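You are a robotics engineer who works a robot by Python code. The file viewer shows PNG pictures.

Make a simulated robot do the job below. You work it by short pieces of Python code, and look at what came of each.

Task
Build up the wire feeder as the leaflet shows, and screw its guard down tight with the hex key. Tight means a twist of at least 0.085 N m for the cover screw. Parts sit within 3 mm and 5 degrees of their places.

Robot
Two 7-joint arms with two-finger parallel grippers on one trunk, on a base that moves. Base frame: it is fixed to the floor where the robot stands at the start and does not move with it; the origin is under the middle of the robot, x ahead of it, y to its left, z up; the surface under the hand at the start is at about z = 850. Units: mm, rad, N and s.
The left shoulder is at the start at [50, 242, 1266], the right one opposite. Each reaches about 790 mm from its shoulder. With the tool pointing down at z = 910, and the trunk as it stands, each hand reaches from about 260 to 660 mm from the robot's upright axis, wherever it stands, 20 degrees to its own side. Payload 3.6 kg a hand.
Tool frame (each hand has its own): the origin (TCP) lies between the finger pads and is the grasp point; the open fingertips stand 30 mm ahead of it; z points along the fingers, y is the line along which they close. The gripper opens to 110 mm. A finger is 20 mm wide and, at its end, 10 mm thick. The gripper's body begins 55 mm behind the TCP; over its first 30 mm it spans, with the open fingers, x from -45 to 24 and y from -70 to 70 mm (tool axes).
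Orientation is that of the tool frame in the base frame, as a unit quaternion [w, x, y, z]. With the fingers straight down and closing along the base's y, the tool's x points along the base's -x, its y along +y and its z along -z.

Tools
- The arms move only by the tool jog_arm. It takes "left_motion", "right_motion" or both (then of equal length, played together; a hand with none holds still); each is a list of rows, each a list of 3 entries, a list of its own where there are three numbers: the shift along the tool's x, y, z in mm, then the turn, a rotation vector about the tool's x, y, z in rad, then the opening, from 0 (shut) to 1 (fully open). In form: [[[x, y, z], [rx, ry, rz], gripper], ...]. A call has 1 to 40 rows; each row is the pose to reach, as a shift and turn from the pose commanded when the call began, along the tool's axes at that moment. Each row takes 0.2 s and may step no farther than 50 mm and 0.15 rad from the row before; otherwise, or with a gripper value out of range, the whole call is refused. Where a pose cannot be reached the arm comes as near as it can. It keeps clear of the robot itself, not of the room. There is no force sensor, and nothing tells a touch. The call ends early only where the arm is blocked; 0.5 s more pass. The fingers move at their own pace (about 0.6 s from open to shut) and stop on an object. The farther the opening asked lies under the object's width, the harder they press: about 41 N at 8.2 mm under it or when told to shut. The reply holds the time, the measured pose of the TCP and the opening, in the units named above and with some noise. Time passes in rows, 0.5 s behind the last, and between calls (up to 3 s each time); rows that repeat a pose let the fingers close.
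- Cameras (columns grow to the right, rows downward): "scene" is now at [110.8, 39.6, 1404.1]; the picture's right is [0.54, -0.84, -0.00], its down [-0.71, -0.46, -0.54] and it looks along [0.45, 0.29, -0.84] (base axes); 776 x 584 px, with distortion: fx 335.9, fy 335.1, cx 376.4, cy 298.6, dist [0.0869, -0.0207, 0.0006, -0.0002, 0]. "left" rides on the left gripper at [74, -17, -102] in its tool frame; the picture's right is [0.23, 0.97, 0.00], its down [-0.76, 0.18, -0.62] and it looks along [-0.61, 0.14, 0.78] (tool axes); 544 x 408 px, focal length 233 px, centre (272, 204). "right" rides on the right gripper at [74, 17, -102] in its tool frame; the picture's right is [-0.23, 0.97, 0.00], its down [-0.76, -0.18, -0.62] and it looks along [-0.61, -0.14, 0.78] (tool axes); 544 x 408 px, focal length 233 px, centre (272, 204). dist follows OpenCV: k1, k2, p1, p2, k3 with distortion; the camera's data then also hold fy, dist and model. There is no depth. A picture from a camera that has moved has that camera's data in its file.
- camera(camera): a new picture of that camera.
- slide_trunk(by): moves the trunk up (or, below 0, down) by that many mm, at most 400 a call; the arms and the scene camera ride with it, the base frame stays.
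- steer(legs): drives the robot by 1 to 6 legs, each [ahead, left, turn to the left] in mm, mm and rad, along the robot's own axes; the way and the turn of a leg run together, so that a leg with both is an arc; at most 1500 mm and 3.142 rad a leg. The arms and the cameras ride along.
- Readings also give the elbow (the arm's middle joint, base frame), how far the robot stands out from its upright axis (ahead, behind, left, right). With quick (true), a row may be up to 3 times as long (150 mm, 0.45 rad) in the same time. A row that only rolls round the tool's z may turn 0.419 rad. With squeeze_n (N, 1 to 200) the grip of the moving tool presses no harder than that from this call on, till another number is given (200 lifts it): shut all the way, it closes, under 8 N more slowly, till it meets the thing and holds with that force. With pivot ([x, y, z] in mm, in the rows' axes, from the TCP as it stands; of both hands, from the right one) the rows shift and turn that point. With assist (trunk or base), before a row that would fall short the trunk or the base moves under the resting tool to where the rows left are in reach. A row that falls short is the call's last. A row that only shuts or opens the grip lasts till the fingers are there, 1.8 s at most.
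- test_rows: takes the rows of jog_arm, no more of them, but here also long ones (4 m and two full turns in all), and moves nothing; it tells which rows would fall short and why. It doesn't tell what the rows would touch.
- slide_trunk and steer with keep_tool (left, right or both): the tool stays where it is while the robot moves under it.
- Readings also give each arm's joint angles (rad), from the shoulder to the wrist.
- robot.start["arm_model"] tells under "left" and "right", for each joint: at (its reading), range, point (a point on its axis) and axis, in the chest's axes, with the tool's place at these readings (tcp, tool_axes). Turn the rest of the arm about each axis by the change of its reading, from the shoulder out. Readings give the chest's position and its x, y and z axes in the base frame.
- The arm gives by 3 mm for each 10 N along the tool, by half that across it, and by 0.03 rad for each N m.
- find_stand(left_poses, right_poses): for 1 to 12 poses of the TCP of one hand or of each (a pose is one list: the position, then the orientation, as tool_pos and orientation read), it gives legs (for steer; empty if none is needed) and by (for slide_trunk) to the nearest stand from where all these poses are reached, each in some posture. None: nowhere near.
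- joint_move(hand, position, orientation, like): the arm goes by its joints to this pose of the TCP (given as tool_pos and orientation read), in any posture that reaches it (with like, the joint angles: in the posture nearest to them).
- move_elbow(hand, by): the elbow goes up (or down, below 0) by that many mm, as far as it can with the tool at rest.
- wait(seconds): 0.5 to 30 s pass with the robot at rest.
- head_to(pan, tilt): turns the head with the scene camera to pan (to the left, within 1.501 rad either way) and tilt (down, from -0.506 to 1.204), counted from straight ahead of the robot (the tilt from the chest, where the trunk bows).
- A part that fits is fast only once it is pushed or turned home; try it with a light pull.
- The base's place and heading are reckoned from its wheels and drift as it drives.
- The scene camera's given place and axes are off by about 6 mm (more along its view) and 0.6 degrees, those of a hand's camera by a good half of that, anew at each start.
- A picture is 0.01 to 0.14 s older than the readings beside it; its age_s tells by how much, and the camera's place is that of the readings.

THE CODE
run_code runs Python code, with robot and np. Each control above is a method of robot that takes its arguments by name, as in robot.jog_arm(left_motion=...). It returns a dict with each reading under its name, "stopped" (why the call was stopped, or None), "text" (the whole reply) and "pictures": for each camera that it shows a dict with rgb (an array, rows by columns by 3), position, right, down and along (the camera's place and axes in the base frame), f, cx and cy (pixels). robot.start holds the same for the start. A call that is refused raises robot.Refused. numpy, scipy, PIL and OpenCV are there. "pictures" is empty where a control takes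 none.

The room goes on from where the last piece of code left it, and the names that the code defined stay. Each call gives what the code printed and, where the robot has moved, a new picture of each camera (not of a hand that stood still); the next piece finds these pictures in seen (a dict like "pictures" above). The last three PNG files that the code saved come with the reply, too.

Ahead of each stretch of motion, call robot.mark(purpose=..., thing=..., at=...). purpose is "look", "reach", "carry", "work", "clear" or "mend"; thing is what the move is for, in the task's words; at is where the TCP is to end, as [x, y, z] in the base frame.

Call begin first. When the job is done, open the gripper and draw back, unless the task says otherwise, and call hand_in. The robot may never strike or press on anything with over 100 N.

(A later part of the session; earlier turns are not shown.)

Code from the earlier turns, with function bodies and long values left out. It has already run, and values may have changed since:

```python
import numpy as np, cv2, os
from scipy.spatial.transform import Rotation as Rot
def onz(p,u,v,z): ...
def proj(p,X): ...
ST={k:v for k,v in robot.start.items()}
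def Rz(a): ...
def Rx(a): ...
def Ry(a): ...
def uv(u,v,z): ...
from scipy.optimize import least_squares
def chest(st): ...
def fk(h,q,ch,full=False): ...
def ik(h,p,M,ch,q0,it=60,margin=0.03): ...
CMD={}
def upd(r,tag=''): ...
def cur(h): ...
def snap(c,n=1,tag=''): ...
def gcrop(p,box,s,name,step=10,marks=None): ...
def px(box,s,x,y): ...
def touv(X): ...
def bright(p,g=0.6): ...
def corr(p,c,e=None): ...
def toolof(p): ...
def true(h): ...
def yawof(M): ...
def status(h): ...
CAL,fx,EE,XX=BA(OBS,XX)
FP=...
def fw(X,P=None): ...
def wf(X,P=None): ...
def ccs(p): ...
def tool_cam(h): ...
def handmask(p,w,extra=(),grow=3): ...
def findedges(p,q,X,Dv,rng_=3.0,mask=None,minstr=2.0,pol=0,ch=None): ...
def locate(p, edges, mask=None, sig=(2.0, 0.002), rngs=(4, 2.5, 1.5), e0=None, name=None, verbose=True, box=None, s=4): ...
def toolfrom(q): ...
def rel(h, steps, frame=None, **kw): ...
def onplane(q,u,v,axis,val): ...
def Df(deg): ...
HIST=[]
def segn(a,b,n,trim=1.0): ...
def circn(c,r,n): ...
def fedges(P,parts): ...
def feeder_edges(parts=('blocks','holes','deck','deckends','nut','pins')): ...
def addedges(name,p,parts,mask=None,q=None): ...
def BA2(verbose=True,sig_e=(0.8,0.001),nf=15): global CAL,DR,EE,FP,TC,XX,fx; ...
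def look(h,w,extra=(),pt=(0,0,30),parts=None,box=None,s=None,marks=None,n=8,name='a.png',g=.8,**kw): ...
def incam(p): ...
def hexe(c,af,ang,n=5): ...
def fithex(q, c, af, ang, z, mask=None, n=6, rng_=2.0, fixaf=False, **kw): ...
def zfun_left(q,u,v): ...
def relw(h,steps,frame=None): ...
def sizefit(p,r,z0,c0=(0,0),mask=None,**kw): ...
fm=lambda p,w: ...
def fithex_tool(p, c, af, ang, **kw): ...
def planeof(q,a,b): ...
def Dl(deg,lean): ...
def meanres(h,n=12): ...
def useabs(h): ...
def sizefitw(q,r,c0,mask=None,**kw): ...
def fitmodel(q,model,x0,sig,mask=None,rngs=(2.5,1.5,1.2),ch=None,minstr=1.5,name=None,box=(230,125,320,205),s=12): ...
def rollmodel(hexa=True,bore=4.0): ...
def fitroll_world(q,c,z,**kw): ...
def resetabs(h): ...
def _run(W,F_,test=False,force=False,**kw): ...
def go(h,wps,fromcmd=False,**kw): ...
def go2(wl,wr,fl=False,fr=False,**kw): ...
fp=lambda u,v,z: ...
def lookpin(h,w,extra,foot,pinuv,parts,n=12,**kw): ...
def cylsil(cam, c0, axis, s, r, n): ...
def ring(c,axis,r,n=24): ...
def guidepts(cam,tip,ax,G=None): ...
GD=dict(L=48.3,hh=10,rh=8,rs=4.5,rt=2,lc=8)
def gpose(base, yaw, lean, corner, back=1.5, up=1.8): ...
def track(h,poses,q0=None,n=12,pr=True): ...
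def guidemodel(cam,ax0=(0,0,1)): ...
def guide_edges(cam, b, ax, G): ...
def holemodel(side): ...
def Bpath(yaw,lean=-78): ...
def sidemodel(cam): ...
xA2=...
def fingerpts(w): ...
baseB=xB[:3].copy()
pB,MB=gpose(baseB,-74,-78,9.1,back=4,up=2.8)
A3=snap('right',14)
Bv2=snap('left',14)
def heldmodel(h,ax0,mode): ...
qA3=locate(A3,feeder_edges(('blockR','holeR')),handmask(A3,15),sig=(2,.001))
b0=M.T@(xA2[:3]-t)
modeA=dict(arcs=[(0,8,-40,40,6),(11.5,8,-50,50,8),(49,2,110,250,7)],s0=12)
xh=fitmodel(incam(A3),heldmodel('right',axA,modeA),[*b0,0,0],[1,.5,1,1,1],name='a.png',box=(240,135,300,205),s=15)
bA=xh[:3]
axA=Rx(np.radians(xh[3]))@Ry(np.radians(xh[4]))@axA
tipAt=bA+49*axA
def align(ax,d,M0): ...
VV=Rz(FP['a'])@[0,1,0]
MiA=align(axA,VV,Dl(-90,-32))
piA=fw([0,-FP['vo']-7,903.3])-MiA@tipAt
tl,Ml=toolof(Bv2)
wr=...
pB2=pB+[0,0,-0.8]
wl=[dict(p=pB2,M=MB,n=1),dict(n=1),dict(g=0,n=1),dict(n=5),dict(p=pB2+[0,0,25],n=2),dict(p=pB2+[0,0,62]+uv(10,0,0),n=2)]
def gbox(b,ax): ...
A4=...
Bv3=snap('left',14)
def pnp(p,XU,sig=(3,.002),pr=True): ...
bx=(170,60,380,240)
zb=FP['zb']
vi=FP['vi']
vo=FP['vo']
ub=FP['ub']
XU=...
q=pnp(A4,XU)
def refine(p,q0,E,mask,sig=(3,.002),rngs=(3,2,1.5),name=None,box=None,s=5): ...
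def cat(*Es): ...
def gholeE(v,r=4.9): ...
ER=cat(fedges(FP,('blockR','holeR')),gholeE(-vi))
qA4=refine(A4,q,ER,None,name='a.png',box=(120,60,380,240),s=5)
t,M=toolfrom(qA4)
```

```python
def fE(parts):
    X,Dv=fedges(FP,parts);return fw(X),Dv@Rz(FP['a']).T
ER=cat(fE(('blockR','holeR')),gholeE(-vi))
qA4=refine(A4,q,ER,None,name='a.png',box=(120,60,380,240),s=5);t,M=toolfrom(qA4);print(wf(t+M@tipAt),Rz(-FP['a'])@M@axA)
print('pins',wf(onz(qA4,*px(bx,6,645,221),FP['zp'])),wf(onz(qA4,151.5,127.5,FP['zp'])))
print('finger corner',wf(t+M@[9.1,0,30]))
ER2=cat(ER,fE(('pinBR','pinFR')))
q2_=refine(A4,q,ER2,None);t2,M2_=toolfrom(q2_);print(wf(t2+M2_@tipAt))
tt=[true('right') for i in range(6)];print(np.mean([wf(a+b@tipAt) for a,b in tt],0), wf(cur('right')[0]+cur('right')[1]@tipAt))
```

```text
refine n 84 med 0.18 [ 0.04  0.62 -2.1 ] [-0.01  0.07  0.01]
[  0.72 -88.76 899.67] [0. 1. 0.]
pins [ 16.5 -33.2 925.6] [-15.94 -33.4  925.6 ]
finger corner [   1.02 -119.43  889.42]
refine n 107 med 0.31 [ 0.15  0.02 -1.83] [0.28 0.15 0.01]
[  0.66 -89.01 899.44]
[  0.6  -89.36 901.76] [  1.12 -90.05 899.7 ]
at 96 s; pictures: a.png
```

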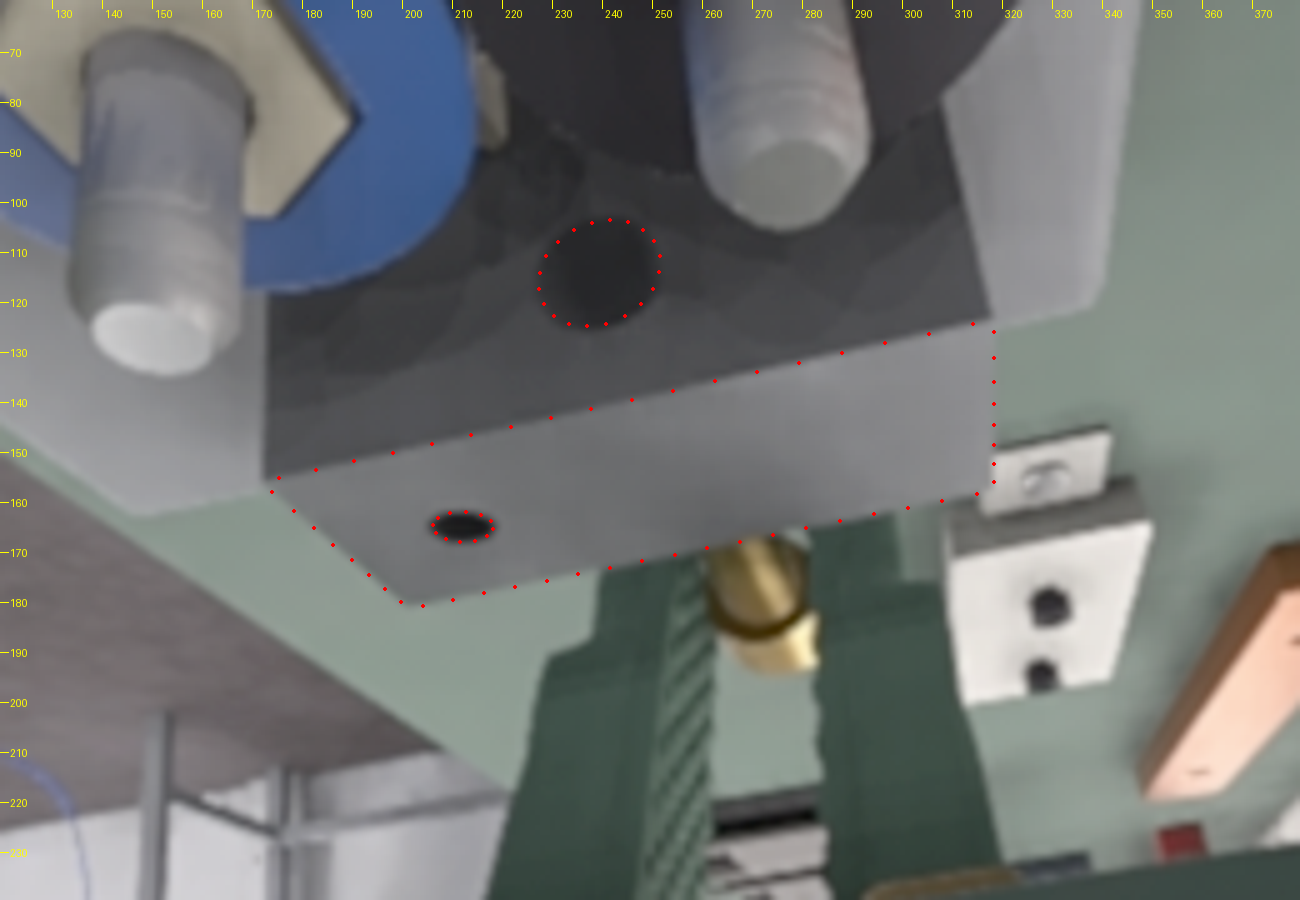

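```python
robot.mark(purpose='carry',thing='wire guide',at=[float(a) for a in t+Rz(FP['a'])@[-0.7,19,3.5]])
rel('right',[dict(d=(-0.7,0,3.6),n=1),dict(d=(-0.7,6,3.6),n=1),dict(d=(-0.7,18.5,3.6),n=3)])
def lookR(E,pt,n=12,d0=None,mask=None,h='right',box=(120,60,380,240),name='a.png',rngs=(6,3,2,1.5),sig=(3,.002),s=5):
    p=snap(h,n,'look');q=refine(p,dict(e=np.r_[d0 if d0 is not None else np.zeros(3),0,0,0]),E,mask(p) if mask else None,sig=sig,rngs=rngs,name=name,box=box,s=s);t,M=toolfrom(q)
    print('point',wf(t+M@np.array(pt,float)),'tcp',wf(t),'yaw rel %.2f'%(yawof(M)-np.degrees(FP['a'])),'lean',np.degrees(Rz(-FP['a'])@M[:,2])[:2]);return p,q
A5,qA5=lookR(ER,tipAt,d0=qA4['e'][:3],box=(100,60,380,250))
```

```text
right true [341.7  237.24 925.02] yaw -76.98 | off [ 0.53  2.21 -1.83] deg [ 0.01 -0.19 -0.13] | read-true [-1.1  -0.44 -0.62] w 14.8 q [ 1.68 -0.21 -2.22  1.67 -2.19  1.78 -0.58] t 96.8
     abs residual [-0.35  2.1   1.92]
refine n 80 med 0.15 [-0.72  1.06 -1.32] [-0.02  0.04  0.02]
point [ -0.07 -70.38 903.77] tcp [  0.07 -92.6  923.74] yaw rel -89.58 lean [  0.35 -30.81]
at 97 s; pictures: scene, right, a.png
```

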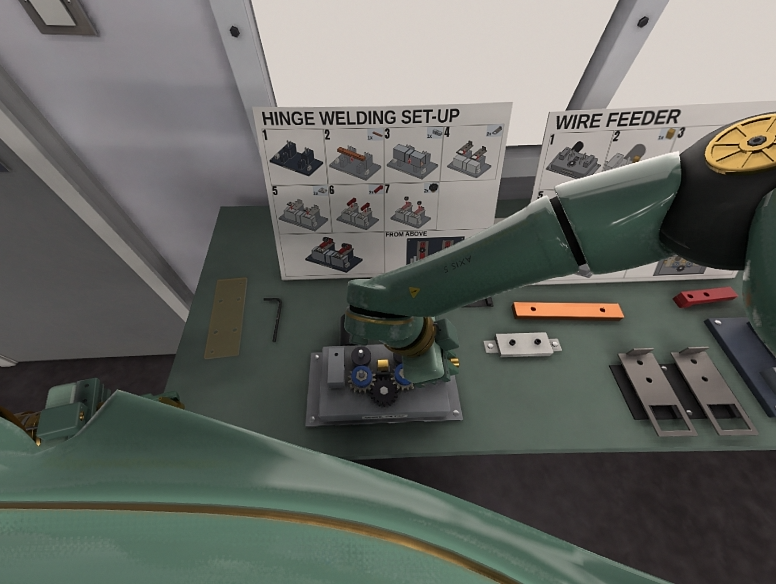

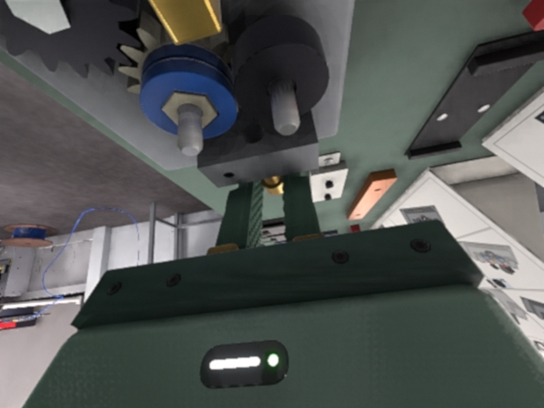

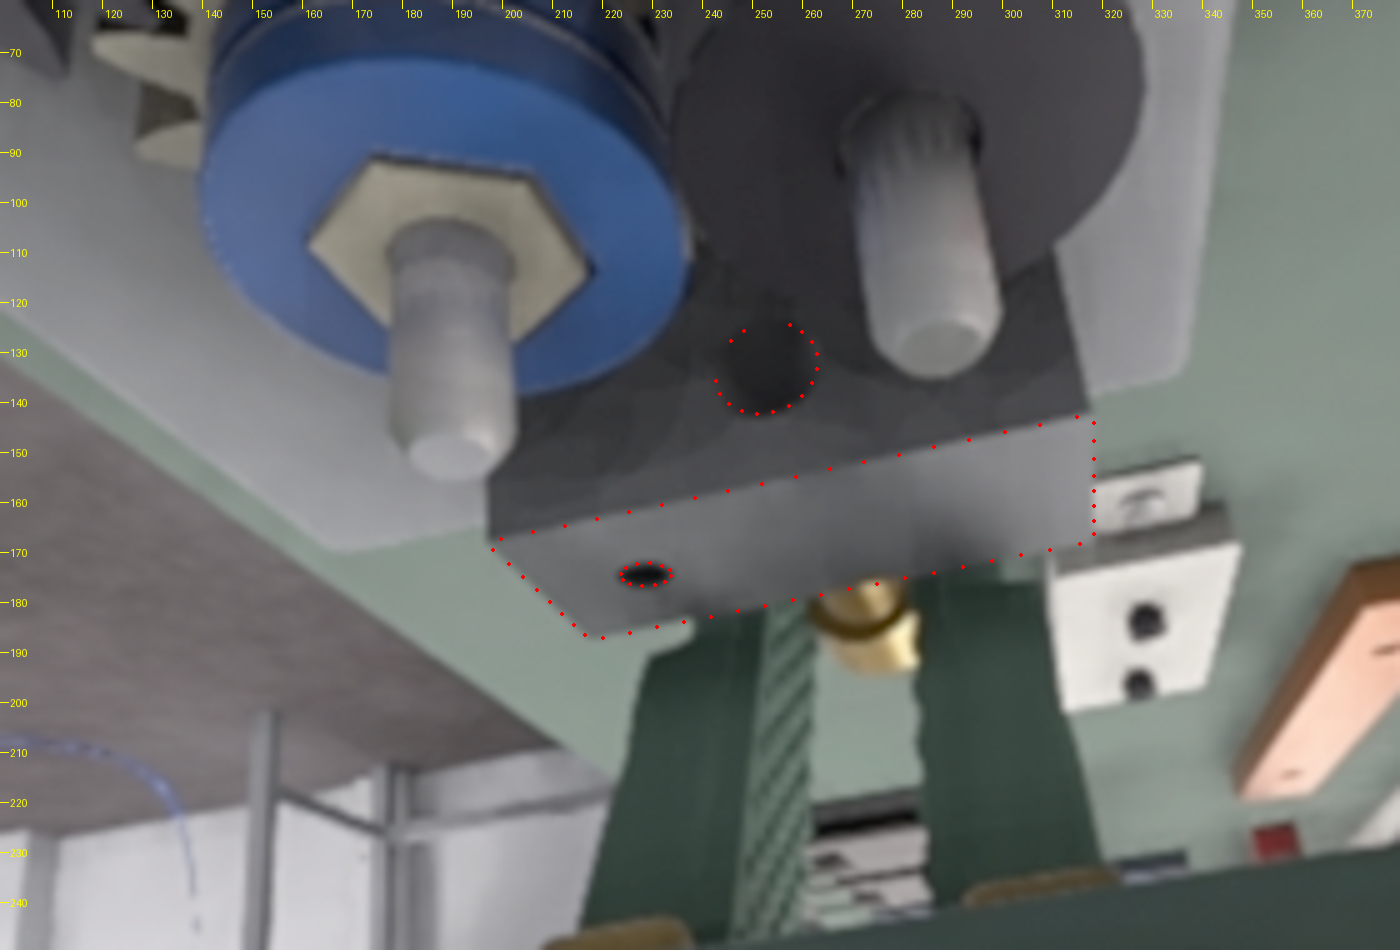

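```python
tl,Ml=toolof(Bv3);axB=MB.T@[0,0,1];b0=np.array([12.,0,27.])
modeB=dict(arcs=[(0,8,115,245,9),(11.5,8,25,45,2),(11.5,8,-45,-25,2),(49,2,-30,30,3)],s0=5)
mB=np.zeros((408,544),bool)
cv2.fillPoly(mB.view(np.uint8),[np.int32([(240,150),(266,150),(264,185),(261,215),(258,240),(220,240)])],1)
xh=fitmodel(incam(Bv3),heldmodel('left',axB,modeB),[*b0,0,0],[1.5,.5,1.5,1.5,1.5],mask=mB,name='a.png',box=(245,140,305,230),s=12)
bB=xh[:3];axB=Rx(np.radians(xh[3]))@Ry(np.radians(xh[4]))@axB;tipBt=bB+49*axB;print('tip in tool',tipBt,axB)
MiB=align(axB,-VV,Dl(-90,12));piB=fw([0,FP['vo']+7,903.3])-MiB@tipBt;print(wf(piB),np.degrees(Rot.from_matrix(MiB@Dl(-90,12).T).as_rotvec()))
for c in (9.1,-9.1): print(wf(piB+MiB@[c,0,30]))
wlB=[dict(p=uv(385,560,945),M=Dl(-76,-58),n=3),dict(p=uv(430,500,950),M=Dl(-82,-28),n=4),dict(p=uv(430,455,955),M=Dl(-88,-4),n=4)]
rest=[dict(p=piB+Rz(FP['a'])@[8,22,8],M=Dl(-90,8),n=3),dict(p=piB,M=MiB,n=2),dict(p=piB-VV*30,n=2)]
track('left',[(w['p'],w.get('M',MiB)) for w in wlB+rest])
useabs('left');go('left',wlB+rest,True,test=True)
```

```text
fit [12.64 -0.43 28.12 -3.67  0.65] sd [0.42 0.29 1.14 2.65 1.15] n 22 med 0.11
tip in tool [-35.4   -1.05  18.5 ] [-0.98 -0.01 -0.2 ]
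[  0.66 123.19 928.39] [-0.66 -0.15  0.72]
[  0.47 138.   900.76]
[  0.7  120.15 897.19]
  q [ 0.24  1.82 -1.47  2.13  0.43  0.72 -0.14] e 0.000 elbow [ 301.  798. 1320.] wrist [ 347.  717. 1046.]
  q [-0.54  2.05 -0.37  2.37  0.53 -0.14  0.6 ] e 0.000 elbow [ 391.  735. 1366.] wrist [ 418.  589. 1118.]
  q [-0.85  2.53  0.11  2.43  1.08 -0.53  0.74] e 0.000 elbow [ 471.  594. 1402.] wrist [ 430.  468. 1145.]
  q [-1.12  2.54  0.56  2.41  1.52 -1.07  0.81] e 0.085 elbow [ 497.  573. 1344.] wrist [ 406.  388. 1141.]
  q [-1.12  2.54  0.61  2.4   1.61 -1.11  0.8 ] e 0.176 elbow [ 497.  572. 1345.] wrist [ 408.  379. 1149.]
  q [-1.12  2.54  0.67  2.38  1.67 -1.12  0.77] e 0.237 elbow [ 497.  571. 1346.] wrist [ 413.  368. 1158.]
[18] left hand would fall short: row 17, 18 (row 17: the arm would meet the other arm; short by 15.0 mm and 0.0 rad; the last pose is in reach with the trunk moved by 200.0 mm; with assist the robot looks for a place from which the rows are in reach)
at 97 s; pictures: scene, a.png
```

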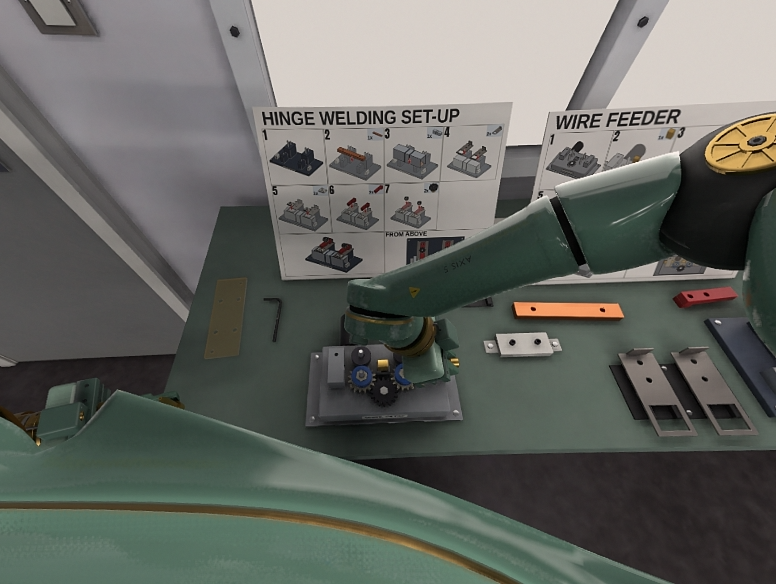

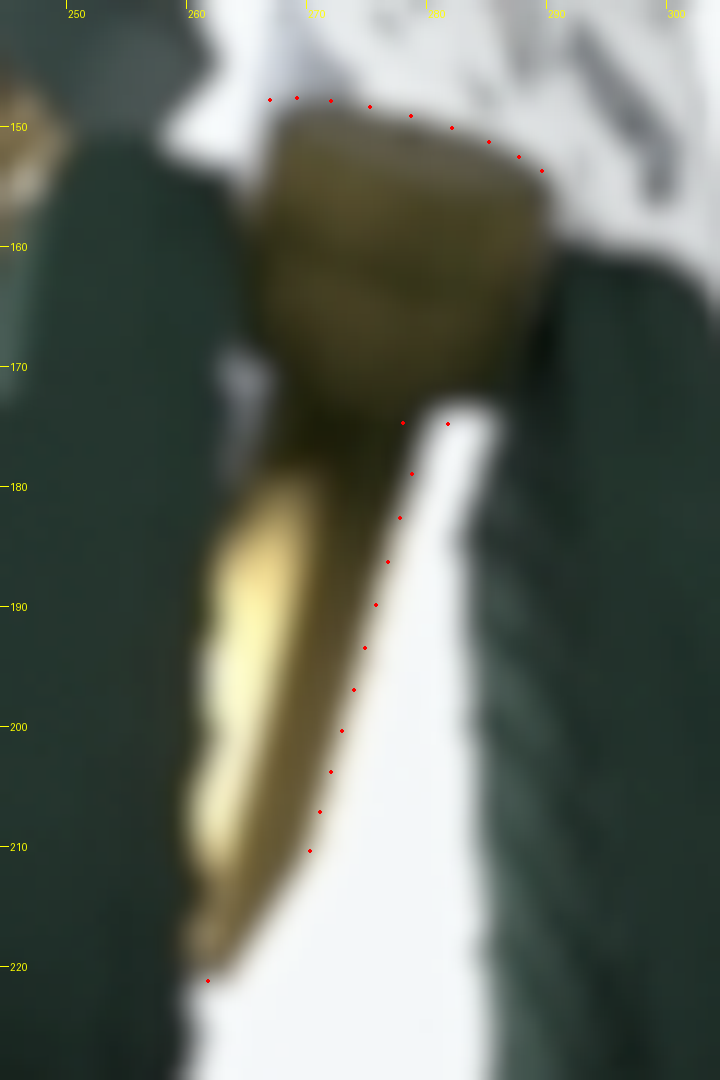

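```python
t,M=toolfrom(qA5);CMD['right']=(t,M);ct=bA+7*axA;c=t+M@ct
M1=M@Ry(np.radians(14));p1=c+VV*5.3+[0,0,-0.5]-M1@ct
headv=wf(t+M@bA)[1]+5.3;print('head end v',headv)
Mv=Df(-90);pv=fw([0,headv-9.5-5,896.5+30])
M2=M@Ry(np.radians(23));p2=c+VV*(5.3-9)+[0,0,1]-M2@ct
print([np.round(wf(p+A@[x,0,30]),1) for p,A in[(p1,M1),(p2,M2),(pv,Mv)] for x in(9.1,-9.1)])
robot.mark(purpose='work',thing='wire guide',at=[float(a) for a in pv])
go('right',[dict(p=p1,M=M1,n=3),dict(n=1),dict(g=0.23,n=1),dict(n=1),dict(p=p2,M=M2,n=2),dict(p=pv,M=Mv,n=2),dict(g=0,n=1),dict(n=1)],True,squeeze_n=8)
A6,qA6=lookR(cat(fE(('blockR','holeR','pinBR','pinFR'))),(9.2,0,23.5),box=(170,40,380,220),s=6)
```

```text
head end v -114.08195985663717
[array([  0.2, -93.6, 896.1]), array([   0.3, -110.9,  901.9]), array([   0.2, -101.7,  899.8]), array([   0.3, -119.6,  902.8]), array([   0. , -119.5,  896.5]), array([   0. , -137.7,  896.5])]
right true [350.48 201.1  928.92] yaw -77.06 | off [ 1.7  -2.06  2.42] deg [-0.02  0.02  0.32] | read-true [ 0.22 -0.3  -1.52] w 0.2 q [ 1.6   0.34 -2.03  1.94 -2.19  1.35 -0.63] t 101.1
     abs residual [0.46 1.04 3.01]
refine n 64 med 0.08 [-0.38  0.11 -0.04] [ 0.   -0.01 -0.03]
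point [   0.78 -121.57  905.38] tcp [   0.83 -130.77  928.88] yaw rel -89.71 lean [-0.02 -0.01]
at 101 s; pictures: scene, right, a.png
```

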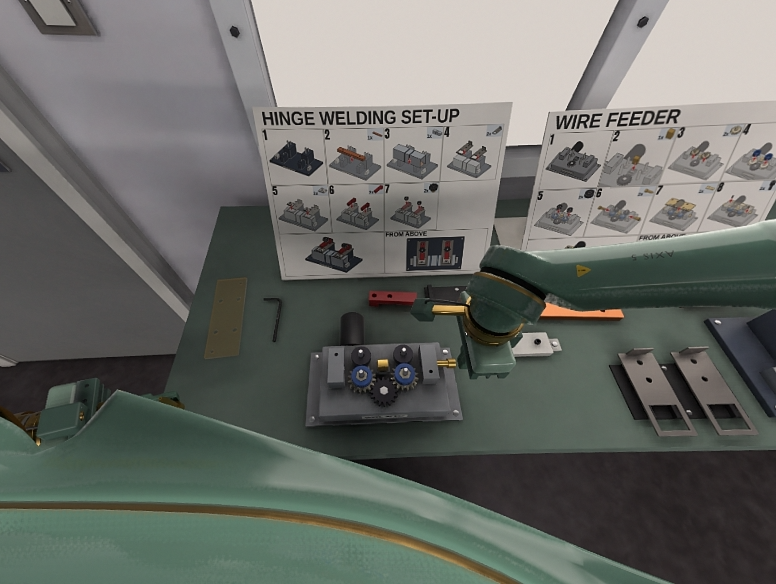

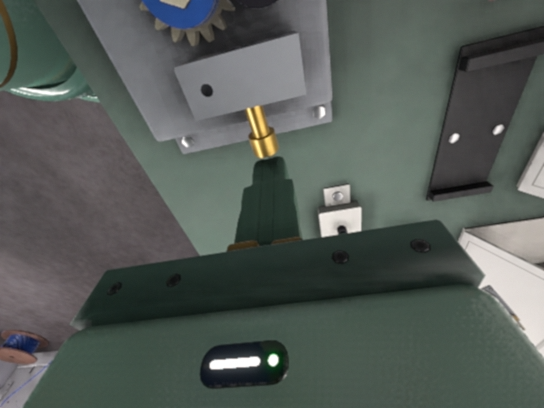

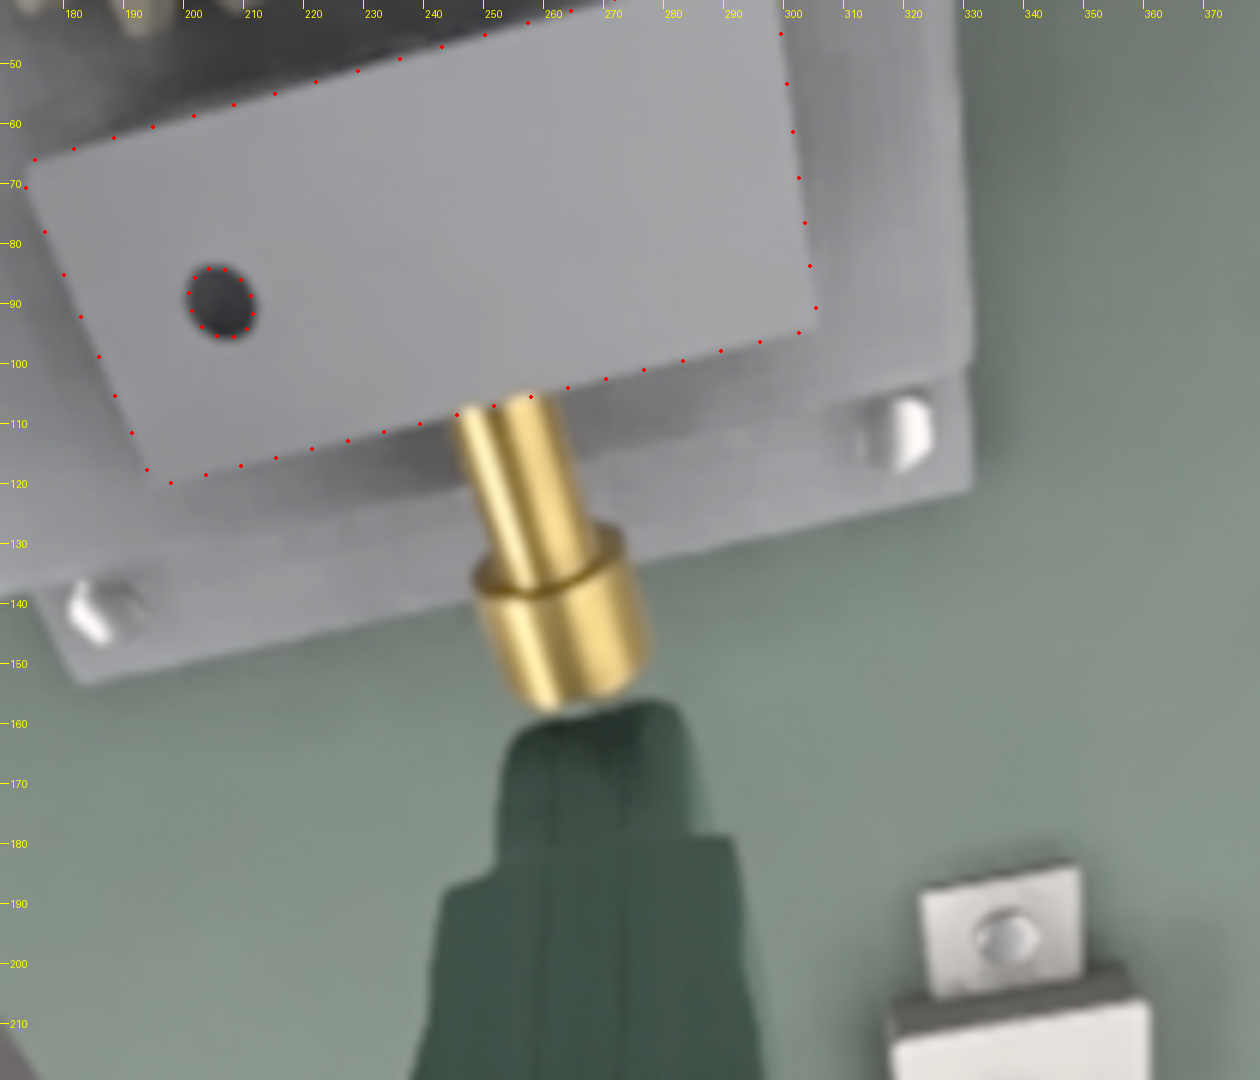

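```python
print('head end',onplane(qA6,*px((170,40,380,220),6,575,707),2,910.3),'head front',onplane(qA6,*px((170,40,380,220),6,550,594),2,910.3))
wr=relw('right',[dict(d=(-0.8,5.5,-2.8),n=2),dict(d=(-0.8,14,-1.9),n=3),dict(d=(-0.8,24,-1.9),n=3),dict(d=(-0.8,27.3,-1.9),n=2),dict(n=1,d=(-0.8,27.3,-1.9))])
robot.mark(purpose='work',thing='wire guide',at=[float(a) for a in wr[-1]['p']])
go2(wlB,wr,True,True,squeeze_n=20)
ER3=cat(fE(('blockR','holeR','pinBR','pinFR')))
A7,qA7=lookR(ER3,(9.2,0,23.5),box=(170,40,380,220),s=6,mask=lambda p:handmask(p,0))
```

```text
head end [   0.86 -115.2   910.3 ] head front [   1.36 -103.53  910.3 ]
left true [315.64 539.06 954.58] yaw -75.34 | off [-0.99 -1.01 -0.42] deg [ 0.18 -0.01  0.04] | read-true [ 2.46 -1.06 -1.18] w 14.6 q [-0.85  2.56  0.09  2.43  1.04 -0.51  0.78] t 104.4
     abs residual [-1.54 -3.99  0.6 ]
right true [342.64 224.98 925.54] yaw -77.39 | off [ 0.61 -4.65  0.94] deg [-0.48  0.08 -0.01] | read-true [-0.54  0.02  0.46] w 0.2 q [ 1.58  0.26 -2.02  1.91 -2.2   1.38 -0.58] t 104.4
     abs residual [-0.5  -1.51  1.56]
refine n 78 med 0.15 [0.29 0.4  0.74] [ 0.05  0.   -0.  ]
point [ -0.92 -96.5  902.65] tcp [  -0.85 -105.54  926.21] yaw rel -90.01 lean [-0.17 -0.41]
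at 104 s; pictures: scene, right, left, a.png
```

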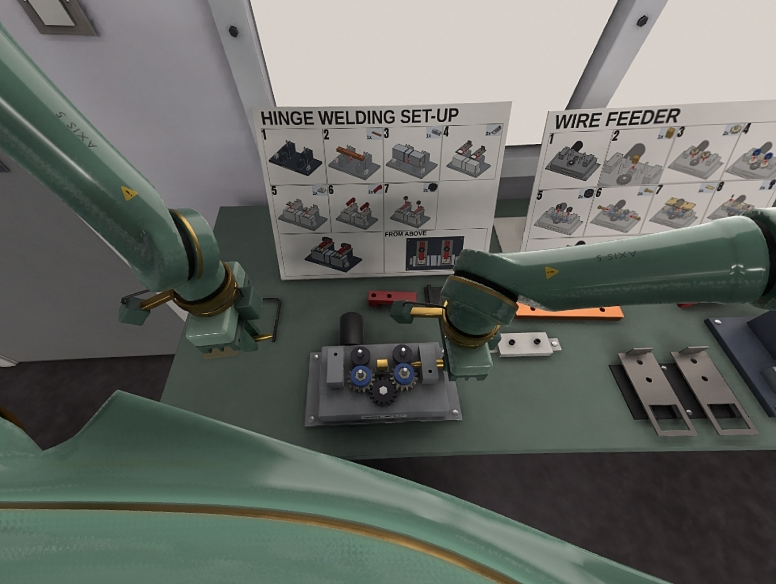

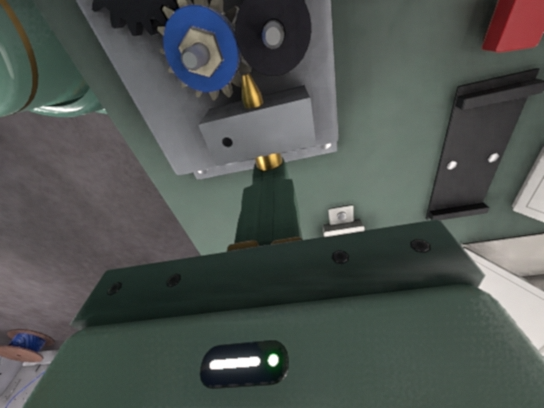

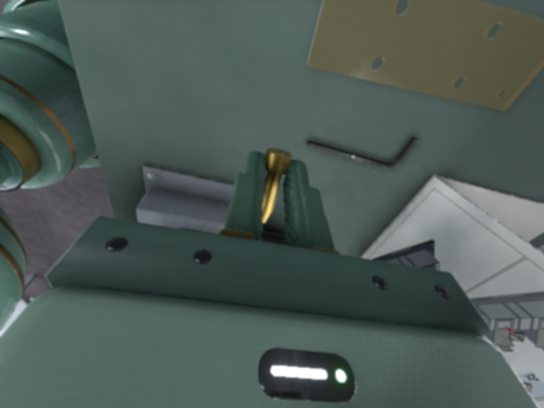

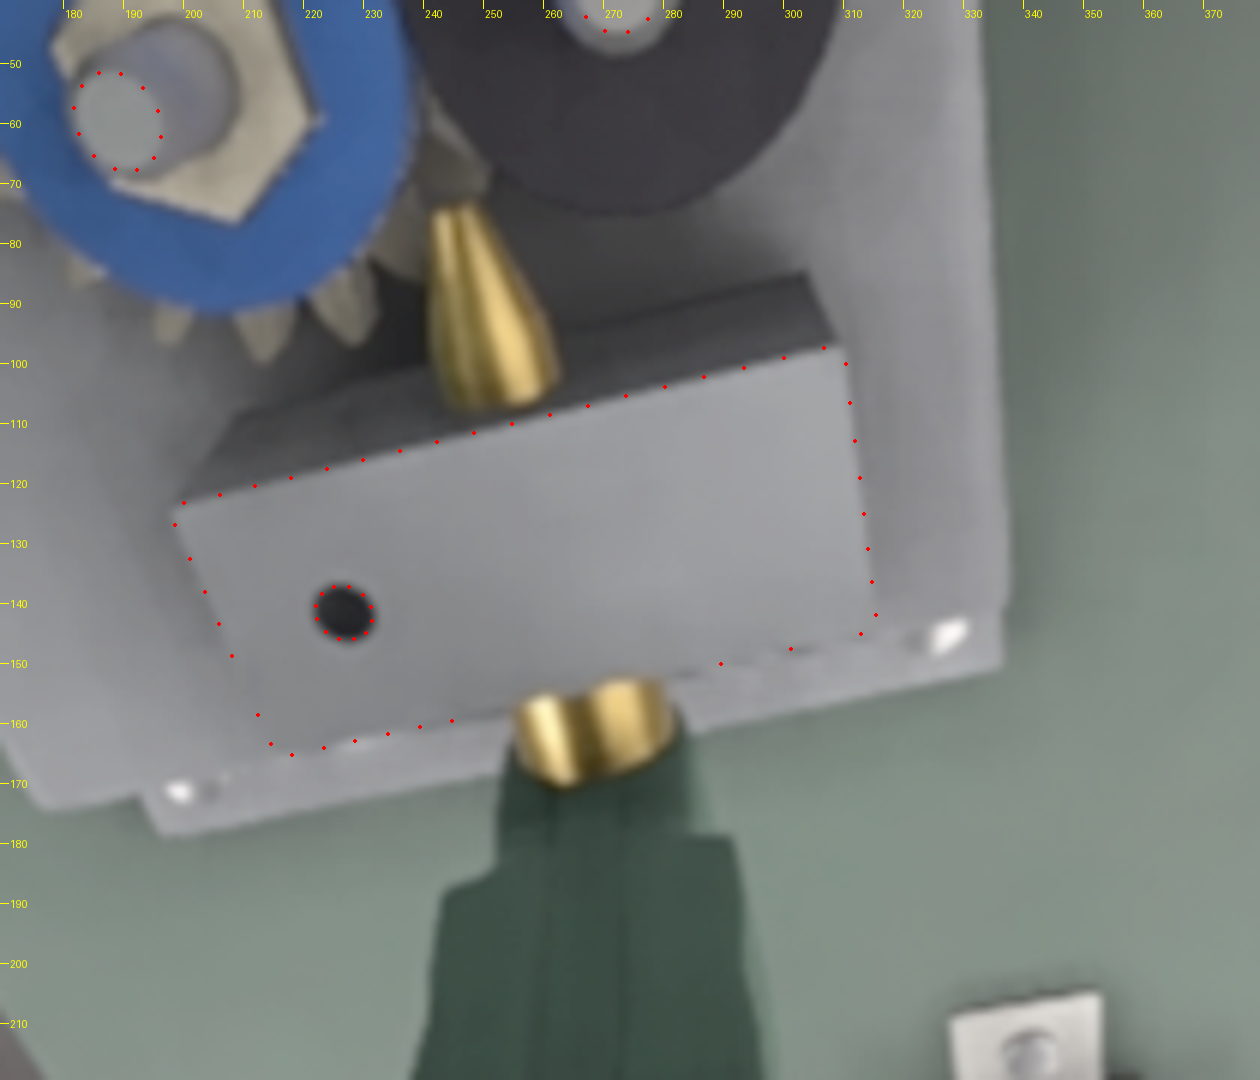

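```python
def seatmodel(cam,side,arcs):
    ax0=-side*VV
    def m(x):
        b=fw([x[0],x[1],x[2]]);ax=ax0;X=[];Dv=[];v=np.array([0,0,1.]);w=np.cross(ax,v)
        for s,r,a0,a1,n in arcs:
            s={'L':x[3],'h':x[4]}.get(s,s);t=np.radians(np.linspace(a0,a1,n));X.append(b+ax*s+r*(np.outer(np.cos(t),v)+np.outer(np.sin(t),w)));Dv.append(np.outer(-np.sin(t),v)+np.outer(np.cos(t),w))
        return np.concatenate(X),np.concatenate(Dv)
    return m
x6=fitmodel(qA6,seatmodel(qA6['position'],-1,[(0,7.8,-65,65,14),('h',7.8,-65,65,14)]),[0.5,-115,902.3,49,11.6],[1,2,.3,1,1],name='b.png',box=(235,100,295,165),s=12)
x7=fitmodel(qA7,seatmodel(qA7['position'],-1,[(0,7.8,-65,65,14),('L',2,100,260,7)]),[0,-97,902.9,49,11.6],[1,2,.2,2,1],name='a.png',box=(225,60,295,180),s=9)
S8=snap('scene',10);gcrop(bright(S8,.8),(395,335,465,395),14,'c.png')
```

```text
fit [   1.01 -114.76  902.21   49.     11.07] sd [0.16 0.18 0.32 1.   0.13] n 28 med 0.35
fit [ -0.16 -96.44 902.89  49.01  11.6 ] sd [0.15 0.14 0.2  0.14 1.  ] n 21 med 0.15
at 104 s; pictures: b.png, a.png, c.png
```

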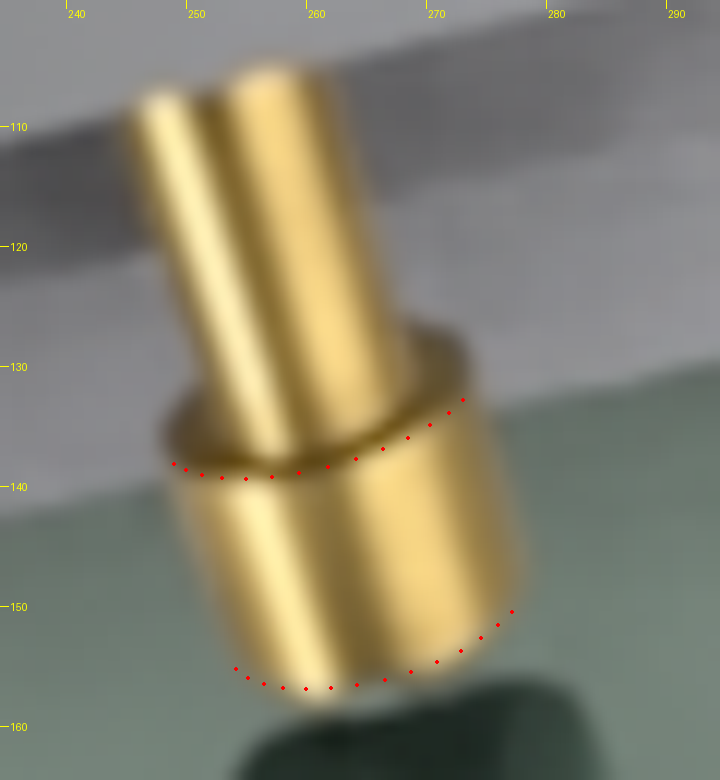

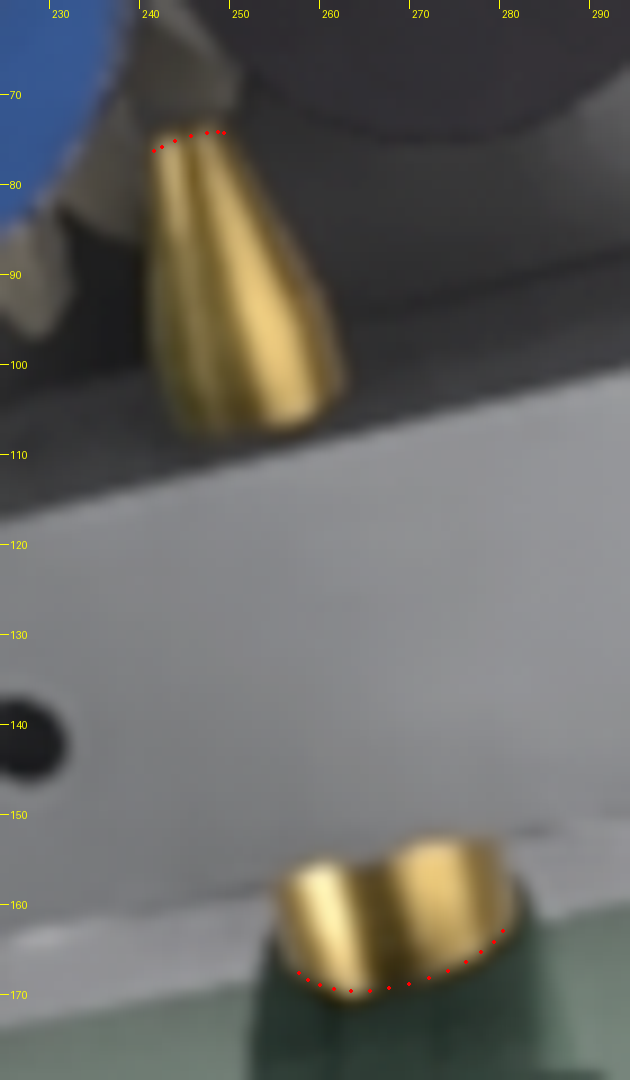

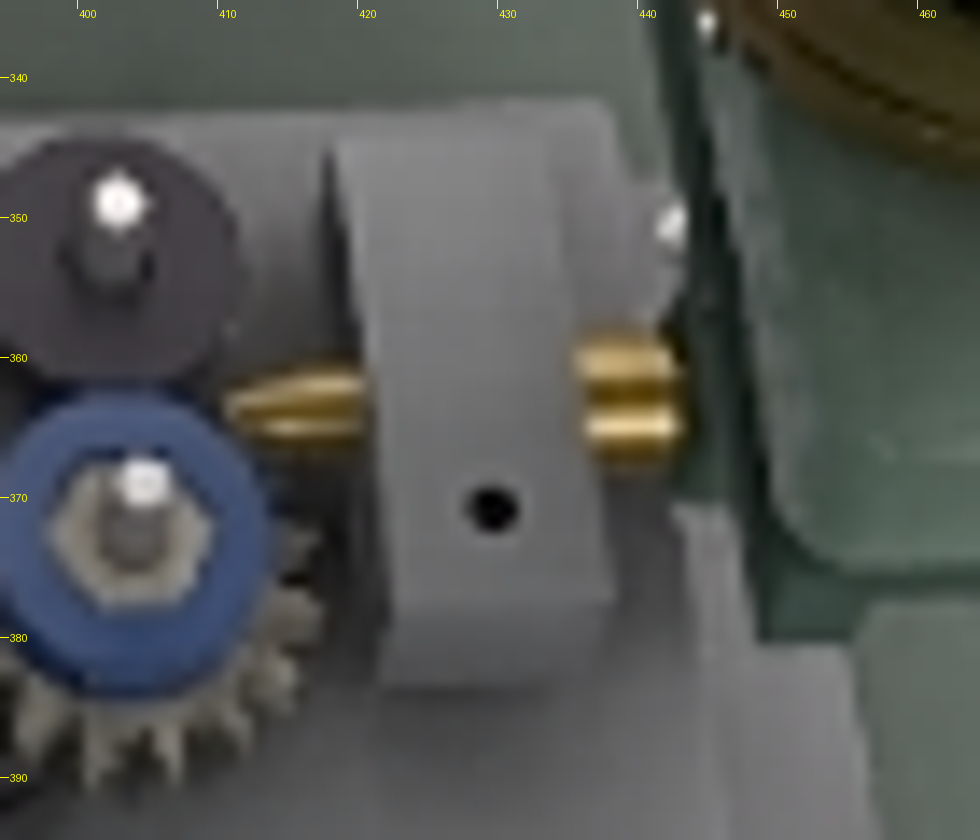

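```python
HIST[-1]['contact']=True
LK1=snap('left',14)   # a good view of the key and the guard, kept for later
s1=np.array(XX['s1']);Ms=Df(-70);hovS=np.array([s1[0],s1[1],866+30+16.])
useabs('right');useabs('left')
p0=CMD['right'][0]
wr=[dict(p=p0-VV*14+[0,0,3],n=1),dict(p=hovS+VV*18+[0,0,10],M=Ms,g=0.2,n=3),dict(p=hovS,n=2)]
piB=fw([0,FP['vo']+9,903.3])-MiB@tipBt
wl=[dict(p=piB+Rz(FP['a'])@[8,22,8],M=Dl(-90,8),n=4),dict(p=piB,M=MiB,n=2)]
ext=[dict(p=piB-VV*32,n=2),dict(p=fw([0,125,926.5]),M=Df(-90),n=2),dict(p=fw([0,102,926.5]),n=1)]
go2(wl+ext,wr,True,True,test=True)
robot.mark(purpose='carry',thing='second wire guide',at=[float(a) for a in piB])
go2(wl,wr,True,True)
print(ST['left_elbow'] if 'left_elbow' in ST else [k for k in ST])
EL=cat(fE(('blockL','holeL','pinBL','pinFL')),gholeE(vo))
Bv4,qBv4=lookR(EL,tipBt,h='left',mask=lambda p:handmask(p,15,[gbox(bB,axB)]),box=(150,120,400,280),s=5)
SC1=snap('right',14);gcrop(bright(SC1,.8),(210,90,340,220),9,'b.png')
```

```text
[11, 6] left hand would fall short: row 4, 5, 6, 7, 8, 9, 10, 11 (row 4: joint 1, 2 at its end (1 is at the shoulder); short by 11.0 mm and 0.035 rad; another posture of the arm reaches the last pose; with assist the robot looks for a place from which the rows are in reach)
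[6, 6] left hand would fall short: row 4, 5, 6 (row 4: joint 1, 2 at its end (1 is at the shoulder); short by 11.0 mm and 0.035 rad; another posture of the arm reaches the last pose; with assist the robot looks for a place from which the rows are in reach)
Traceback (most recent call last):
  File "code108", line 13, in <module>
    go2(wl,wr,True,True)
    ~~~^^^^^^^^^^^^^^^^^
  File "code68", line 20, in go2
    def go2(wl,wr,fl=False,fr=False,**kw): return _run({'left':wl,'right':wr},{'left':fl,'right':fr},**kw)
                                                  ~~~~^^^^^^^^^^^^^^^^^^^^^^^^^^^^^^^^^^^^^^^^^^^^^^^^^^^^
  File "code68", line 11, in _run
    raise RuntimeError('not in reach')
RuntimeError: not in reach
at 104 s; pictures: scene
```

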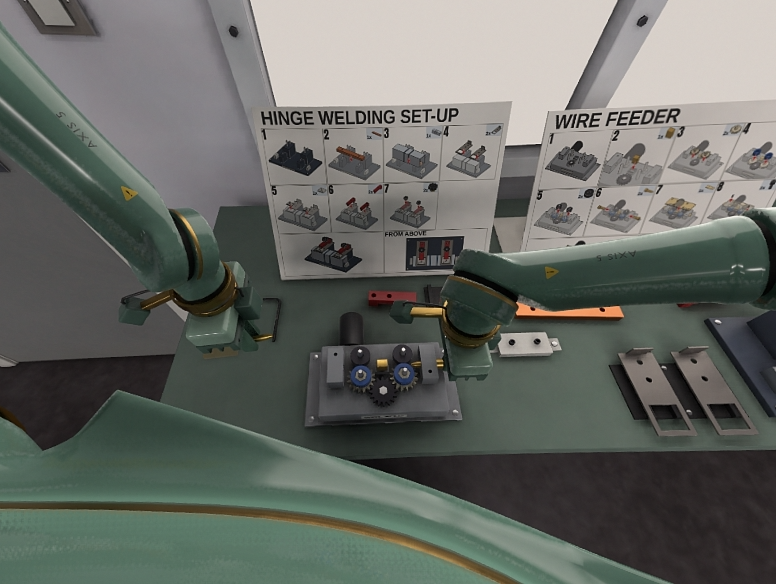

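```python
print([k for k in ST], {k:ST[k] for k in ST if 'elbow' in k})
robot.mark(purpose='carry',thing='second wire guide',at=[float(a) for a in piB])
r=robot.move_elbow(hand='left',by=-190);upd(r);print(r['text'][:600]);status('left')
useabs('left')
go2(wl+ext,wr,True,True,test=True)
track('left',[(w['p'],w.get('M',MiB)) for w in wl+ext[:2]])
```

```text
['stopped', 'text', 'clock', 'left_tool_pos', 'left_orientation', 'left_width', 'left_joint angles', 'left_elbow', 'right_tool_pos', 'right_orientation', 'right_width', 'right_joint angles', 'right_elbow', 'trunk travel left (down, up)', 'robot x, y, heading', 'stands out', 'chest position', 'chest axes', 'head pan, tilt', 'pictures', 'arm_model', "right joints allow a turn about the tool's z of", "left joints allow a turn about the tool's z of", 'left hand out of reach, approached as far as the arm can'] {'left_elbow': [328.3, 671.5, 1405.7], 'right_elbow': [322.1, -36.0, 1236.0]}
clock: 105.9
left_tool_pos: [317.3, 538.9, 954.0]
left_orientation: [0.026, 0.611, 0.791, -0.019]
left_width: 14.6
left_joint angles: [-1.096, 2.004, 0.59, 2.452, 1.468, -1.164, 0.473]
left_elbow: [261.8, 791.5, 1293.3]
left hand out of reach, approached as far as the arm can: row 1
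right_tool_pos: [343.9, 226.4, 925.8]
right_orientation: [0.003, 0.626, 0.78, -0.002]
right_width: 0.2
right_joint angles: [1.604, 0.264, -2.007, 1.93, -2.189, 1.395, -0.579]
right_elbow: [325.0, -36.3, 1236.6]
trunk travel left (down, up): [-385.0, 378.0]
robot x, y, heading: [3.9, 300.8, -0.118]
stands out: [425.
left true [315.33 537.5  954.93] yaw -75.41 | off [-0.55 -1.54  0.01] deg [ 0.24 -0.18 -0.05] | read-true [ 1.97  1.4  -0.93] w 14.6 q [-1.1   2.    0.59  2.45  1.47 -1.16  0.47] t 105.9
[11, 6] left hand would fall short: row 4, 5, 6, 7, 8, 9, 10, 11 (row 4: joint 1, 2 at its end (1 is at the shoulder); short by 6.0 mm and 0.017 rad; another posture of the arm reaches the last pose; with assist the robot looks for a place from which the rows are in reach)
  q [-1.12  2.54  0.58  2.42  1.53 -1.1   0.84] e 0.056 elbow [ 499.  570. 1335.] wrist [ 403.  383. 1136.]
  q [-1.12  2.54  0.63  2.41  1.62 -1.14  0.82] e 0.147 elbow [ 499.  569. 1336.] wrist [ 406.  374. 1143.]
  q [-1.12  2.54  0.7   2.39  1.69 -1.15  0.79] e 0.213 elbow [ 499.  567. 1337.] wrist [ 411.  362. 1153.]
  q [-1.12  2.54  0.55  2.44  1.33 -0.94  0.89] e 0.200 elbow [ 499.  570. 1334.] wrist [ 397.  391. 1131.]
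at 106 s; pictures: scene
```

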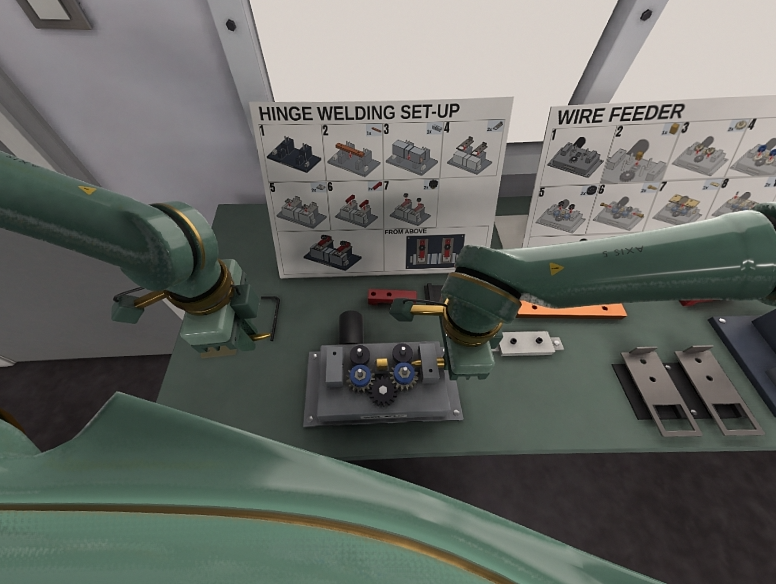

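```python
print(ST['chest position'],ST['trunk travel left (down, up)'],ST['stands out'])
qn=np.array(ST['left_joint angles']);ch=chest(ST)
def jsim(h,q0,q1,pts,n=12):
    out=[]
    for s in np.linspace(0,1,n+1):
        P_,A_,jp,axs=fk(h,q0+(q1-q0)*s,chest(ST),True);W=np.array([touv(P_+A_@np.array(x,float)) for x in pts])
        print('%.2f'%s,'tcp',np.round(touv(P_)),'low',np.round(W[W[:,2].argmin()]),'elbow',np.round(touv(jp[3])),'tilt %.0f'%np.degrees(np.arccos(-A_[2,2])))
pts=[(0,0,30),tipBt,(95,-17,-85),(-45,0,-62),(0,60,-55),(0,-60,-55)]
for tg,lean in [(fw([10,165,975]),8),(fw([15,190,985]),0)]:
  for seed in ([1.2,0.8,-1.6,2.2,1.8,-1.8,2.0],[0.9,0.9,-1.3,2.3,1.5,-1.6,1.8],[1.6,.9,-2.0,2.3,1.8,-1.5,1.6]):
    q1,e=ik('left',tg,Dl(-90,lean),ch,seed);print(np.round(q1,2),e);jsim('left',qn,q1,pts,6)
```

```text
[35.3, 297.1, 1264.3] [-385.0, 378.0] [425.0, 284.0, 590.0, 362.0]
[ 1.23  0.98 -1.56  2.48  1.89 -2.07  0.98] 0.005020808154940817
0.00 tcp [429. 454. 955.] low [430. 452. 925.] elbow [ 431.  713. 1296.] tilt 4
0.17 tcp [442. 523. 967.] low [443. 525. 937.] elbow [ 380.  756. 1304.] tilt 4
0.33 tcp [428. 547. 964.] low [428. 549. 934.] elbow [ 341.  782. 1275.] tilt 4
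0.50 tcp [409. 525. 954.] low [406. 525. 924.] elbow [ 330.  785. 1225.] tilt 5
0.67 tcp [395. 479. 950.] low [391. 478. 921.] elbow [ 352.  763. 1179.] tilt 8
0.83 tcp [389. 435. 958.] low [385. 435. 928.] elbow [ 399.  722. 1160.] tilt 7
1.00 tcp [399. 412. 974.] low [398. 417. 945.] elbow [ 453.  669. 1181.] tilt 8
[ 1.13  0.98 -1.46  2.48  1.92 -2.15  1.01] 0.005004439463862434
0.00 tcp [429. 454. 955.] low [430. 452. 925.] elbow [ 431.  713. 1296.] tilt 4
0.17 tcp [442. 524. 967.] low [443. 525. 937.] elbow [ 381.  756. 1303.] tilt 4
0.33 tcp [428. 549. 965.] low [427. 552. 935.] elbow [ 342.  782. 1274.] tilt 5
0.50 tcp [408. 531. 954.] low [406. 532. 925.] elbow [ 329.  786. 1224.] tilt 5
0.67 tcp [395. 487. 950.] low [391. 487. 921.] elbow [ 348.  765. 1177.] tilt 8
0.83 tcp [390. 441. 958.] low [386. 442. 928.] elbow [ 393.  724. 1153.] tilt 7
1.00 tcp [399. 412. 974.] low [398. 417. 945.] elbow [ 447.  671. 1167.] tilt 8
[ 1.63  0.93 -2.    2.48  1.79 -1.74  0.9 ] 0.005083345668793482
0.00 tcp [429. 454. 955.] low [430. 452. 925.] elbow [ 431.  713. 1296.] tilt 4
0.17 tcp [442. 522. 967.] low [444. 522. 937.] elbow [ 375.  759. 1306.] tilt 2
0.33 tcp [427. 532. 960.] low [426. 531. 930.] elbow [ 336.  785. 1271.] tilt 2
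0.50 tcp [406. 491. 950.] low [404. 487. 921.] elbow [ 335.  782. 1217.] tilt 9
0.67 tcp [388. 434. 951.] low [384. 429. 922.] elbow [ 373.  751. 1180.] tilt 14
0.83 tcp [379. 401. 961.] low [375. 398. 931.] elbow [ 430.  703. 1187.] tilt 10
1.00 tcp [399. 412. 974.] low [398. 417. 945.] elbow [ 476.  652. 1246.] tilt 8
[ 0.99  1.17 -1.26  2.48  1.83 -1.93  0.67] 0.0612434679323067
0.00 tcp [429. 454. 955.] low [430. 452. 925.] elbow [ 431.  713. 1296.] tilt 4
0.17 tcp [447. 514. 970.] low [449. 515. 940.] elbow [ 388.  750. 1309.] tilt 4
0.33 tcp [443. 543. 974.] low [444. 545. 944.] elbow [ 351.  776. 1292.] tilt 4
0.50 tcp [431. 538. 969.] low [431. 539. 939.] elbow [ 332.  787. 1255.] tilt 2
0.67 tcp [421. 508. 964.] low [419. 507. 934.] elbow [ 338.  780. 1214.] tilt 3
0.83 tcp [415. 468. 968.] low [414. 467. 938.] elbow [ 367.  756. 1184.] tilt 4
1.00 tcp [417. 434. 979.] low [416. 434. 949.] elbow [ 409.  721. 1179.] tilt 2
[ 0.87  1.15 -1.13  2.48  1.85 -2.    0.69] 0.0612264143615705
0.00 tcp [429. 454. 955.] low [430. 452. 925.] elbow [ 431.  713. 1296.] tilt 4
0.17 tcp [447. 514. 969.] low [448. 515. 940.] elbow [ 388.  750. 1307.] tilt 4
0.33 tcp [442. 543. 974.] low [443. 546. 944.] elbow [ 352.  776. 1289.] tilt 5
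0.50 tcp [431. 541. 969.] low [430. 542. 939.] elbow [ 332.  787. 1252.] tilt 3
0.67 tcp [421. 512. 965.] low [419. 512. 935.] elbow [ 335.  780. 1209.] tilt 3
0.83 tcp [416. 472. 968.] low [414. 471. 938.] elbow [ 362.  757. 1176.] tilt 4
1.00 tcp [417. 434. 979.] low [416. 434. 949.] elbow [ 403.  721. 1164.] tilt 2
[ 1.46  1.18 -1.78  2.48  1.75 -1.68  0.62] 0.0613059190428064
0.00 tcp [429. 454. 955.] low [430. 452. 925.] elbow [ 431.  713. 1296.] tilt 4
0.17 tcp [448. 517. 971.] low [449. 518. 941.] elbow [ 384.  752. 1314.] tilt 4
0.33 tcp [441. 541. 972.] low [442. 542. 942.] elbow [ 345.  779. 1295.] tilt 3
0.50 tcp [428. 525. 965.] low [428. 523. 935.] elbow [ 331.  787. 1256.] tilt 3
0.67 tcp [417. 484. 962.] low [415. 481. 932.] elbow [ 347.  776. 1219.] tilt 7
0.83 tcp [411. 447. 967.] low [409. 444. 937.] elbow [ 386.  749. 1206.] tilt 8
1.00 tcp [417. 434. 979.] low [416. 434. 949.] elbow [ 429.  715. 1229.] tilt 2
at 106 s; pictures: none, as the robot has not moved
```

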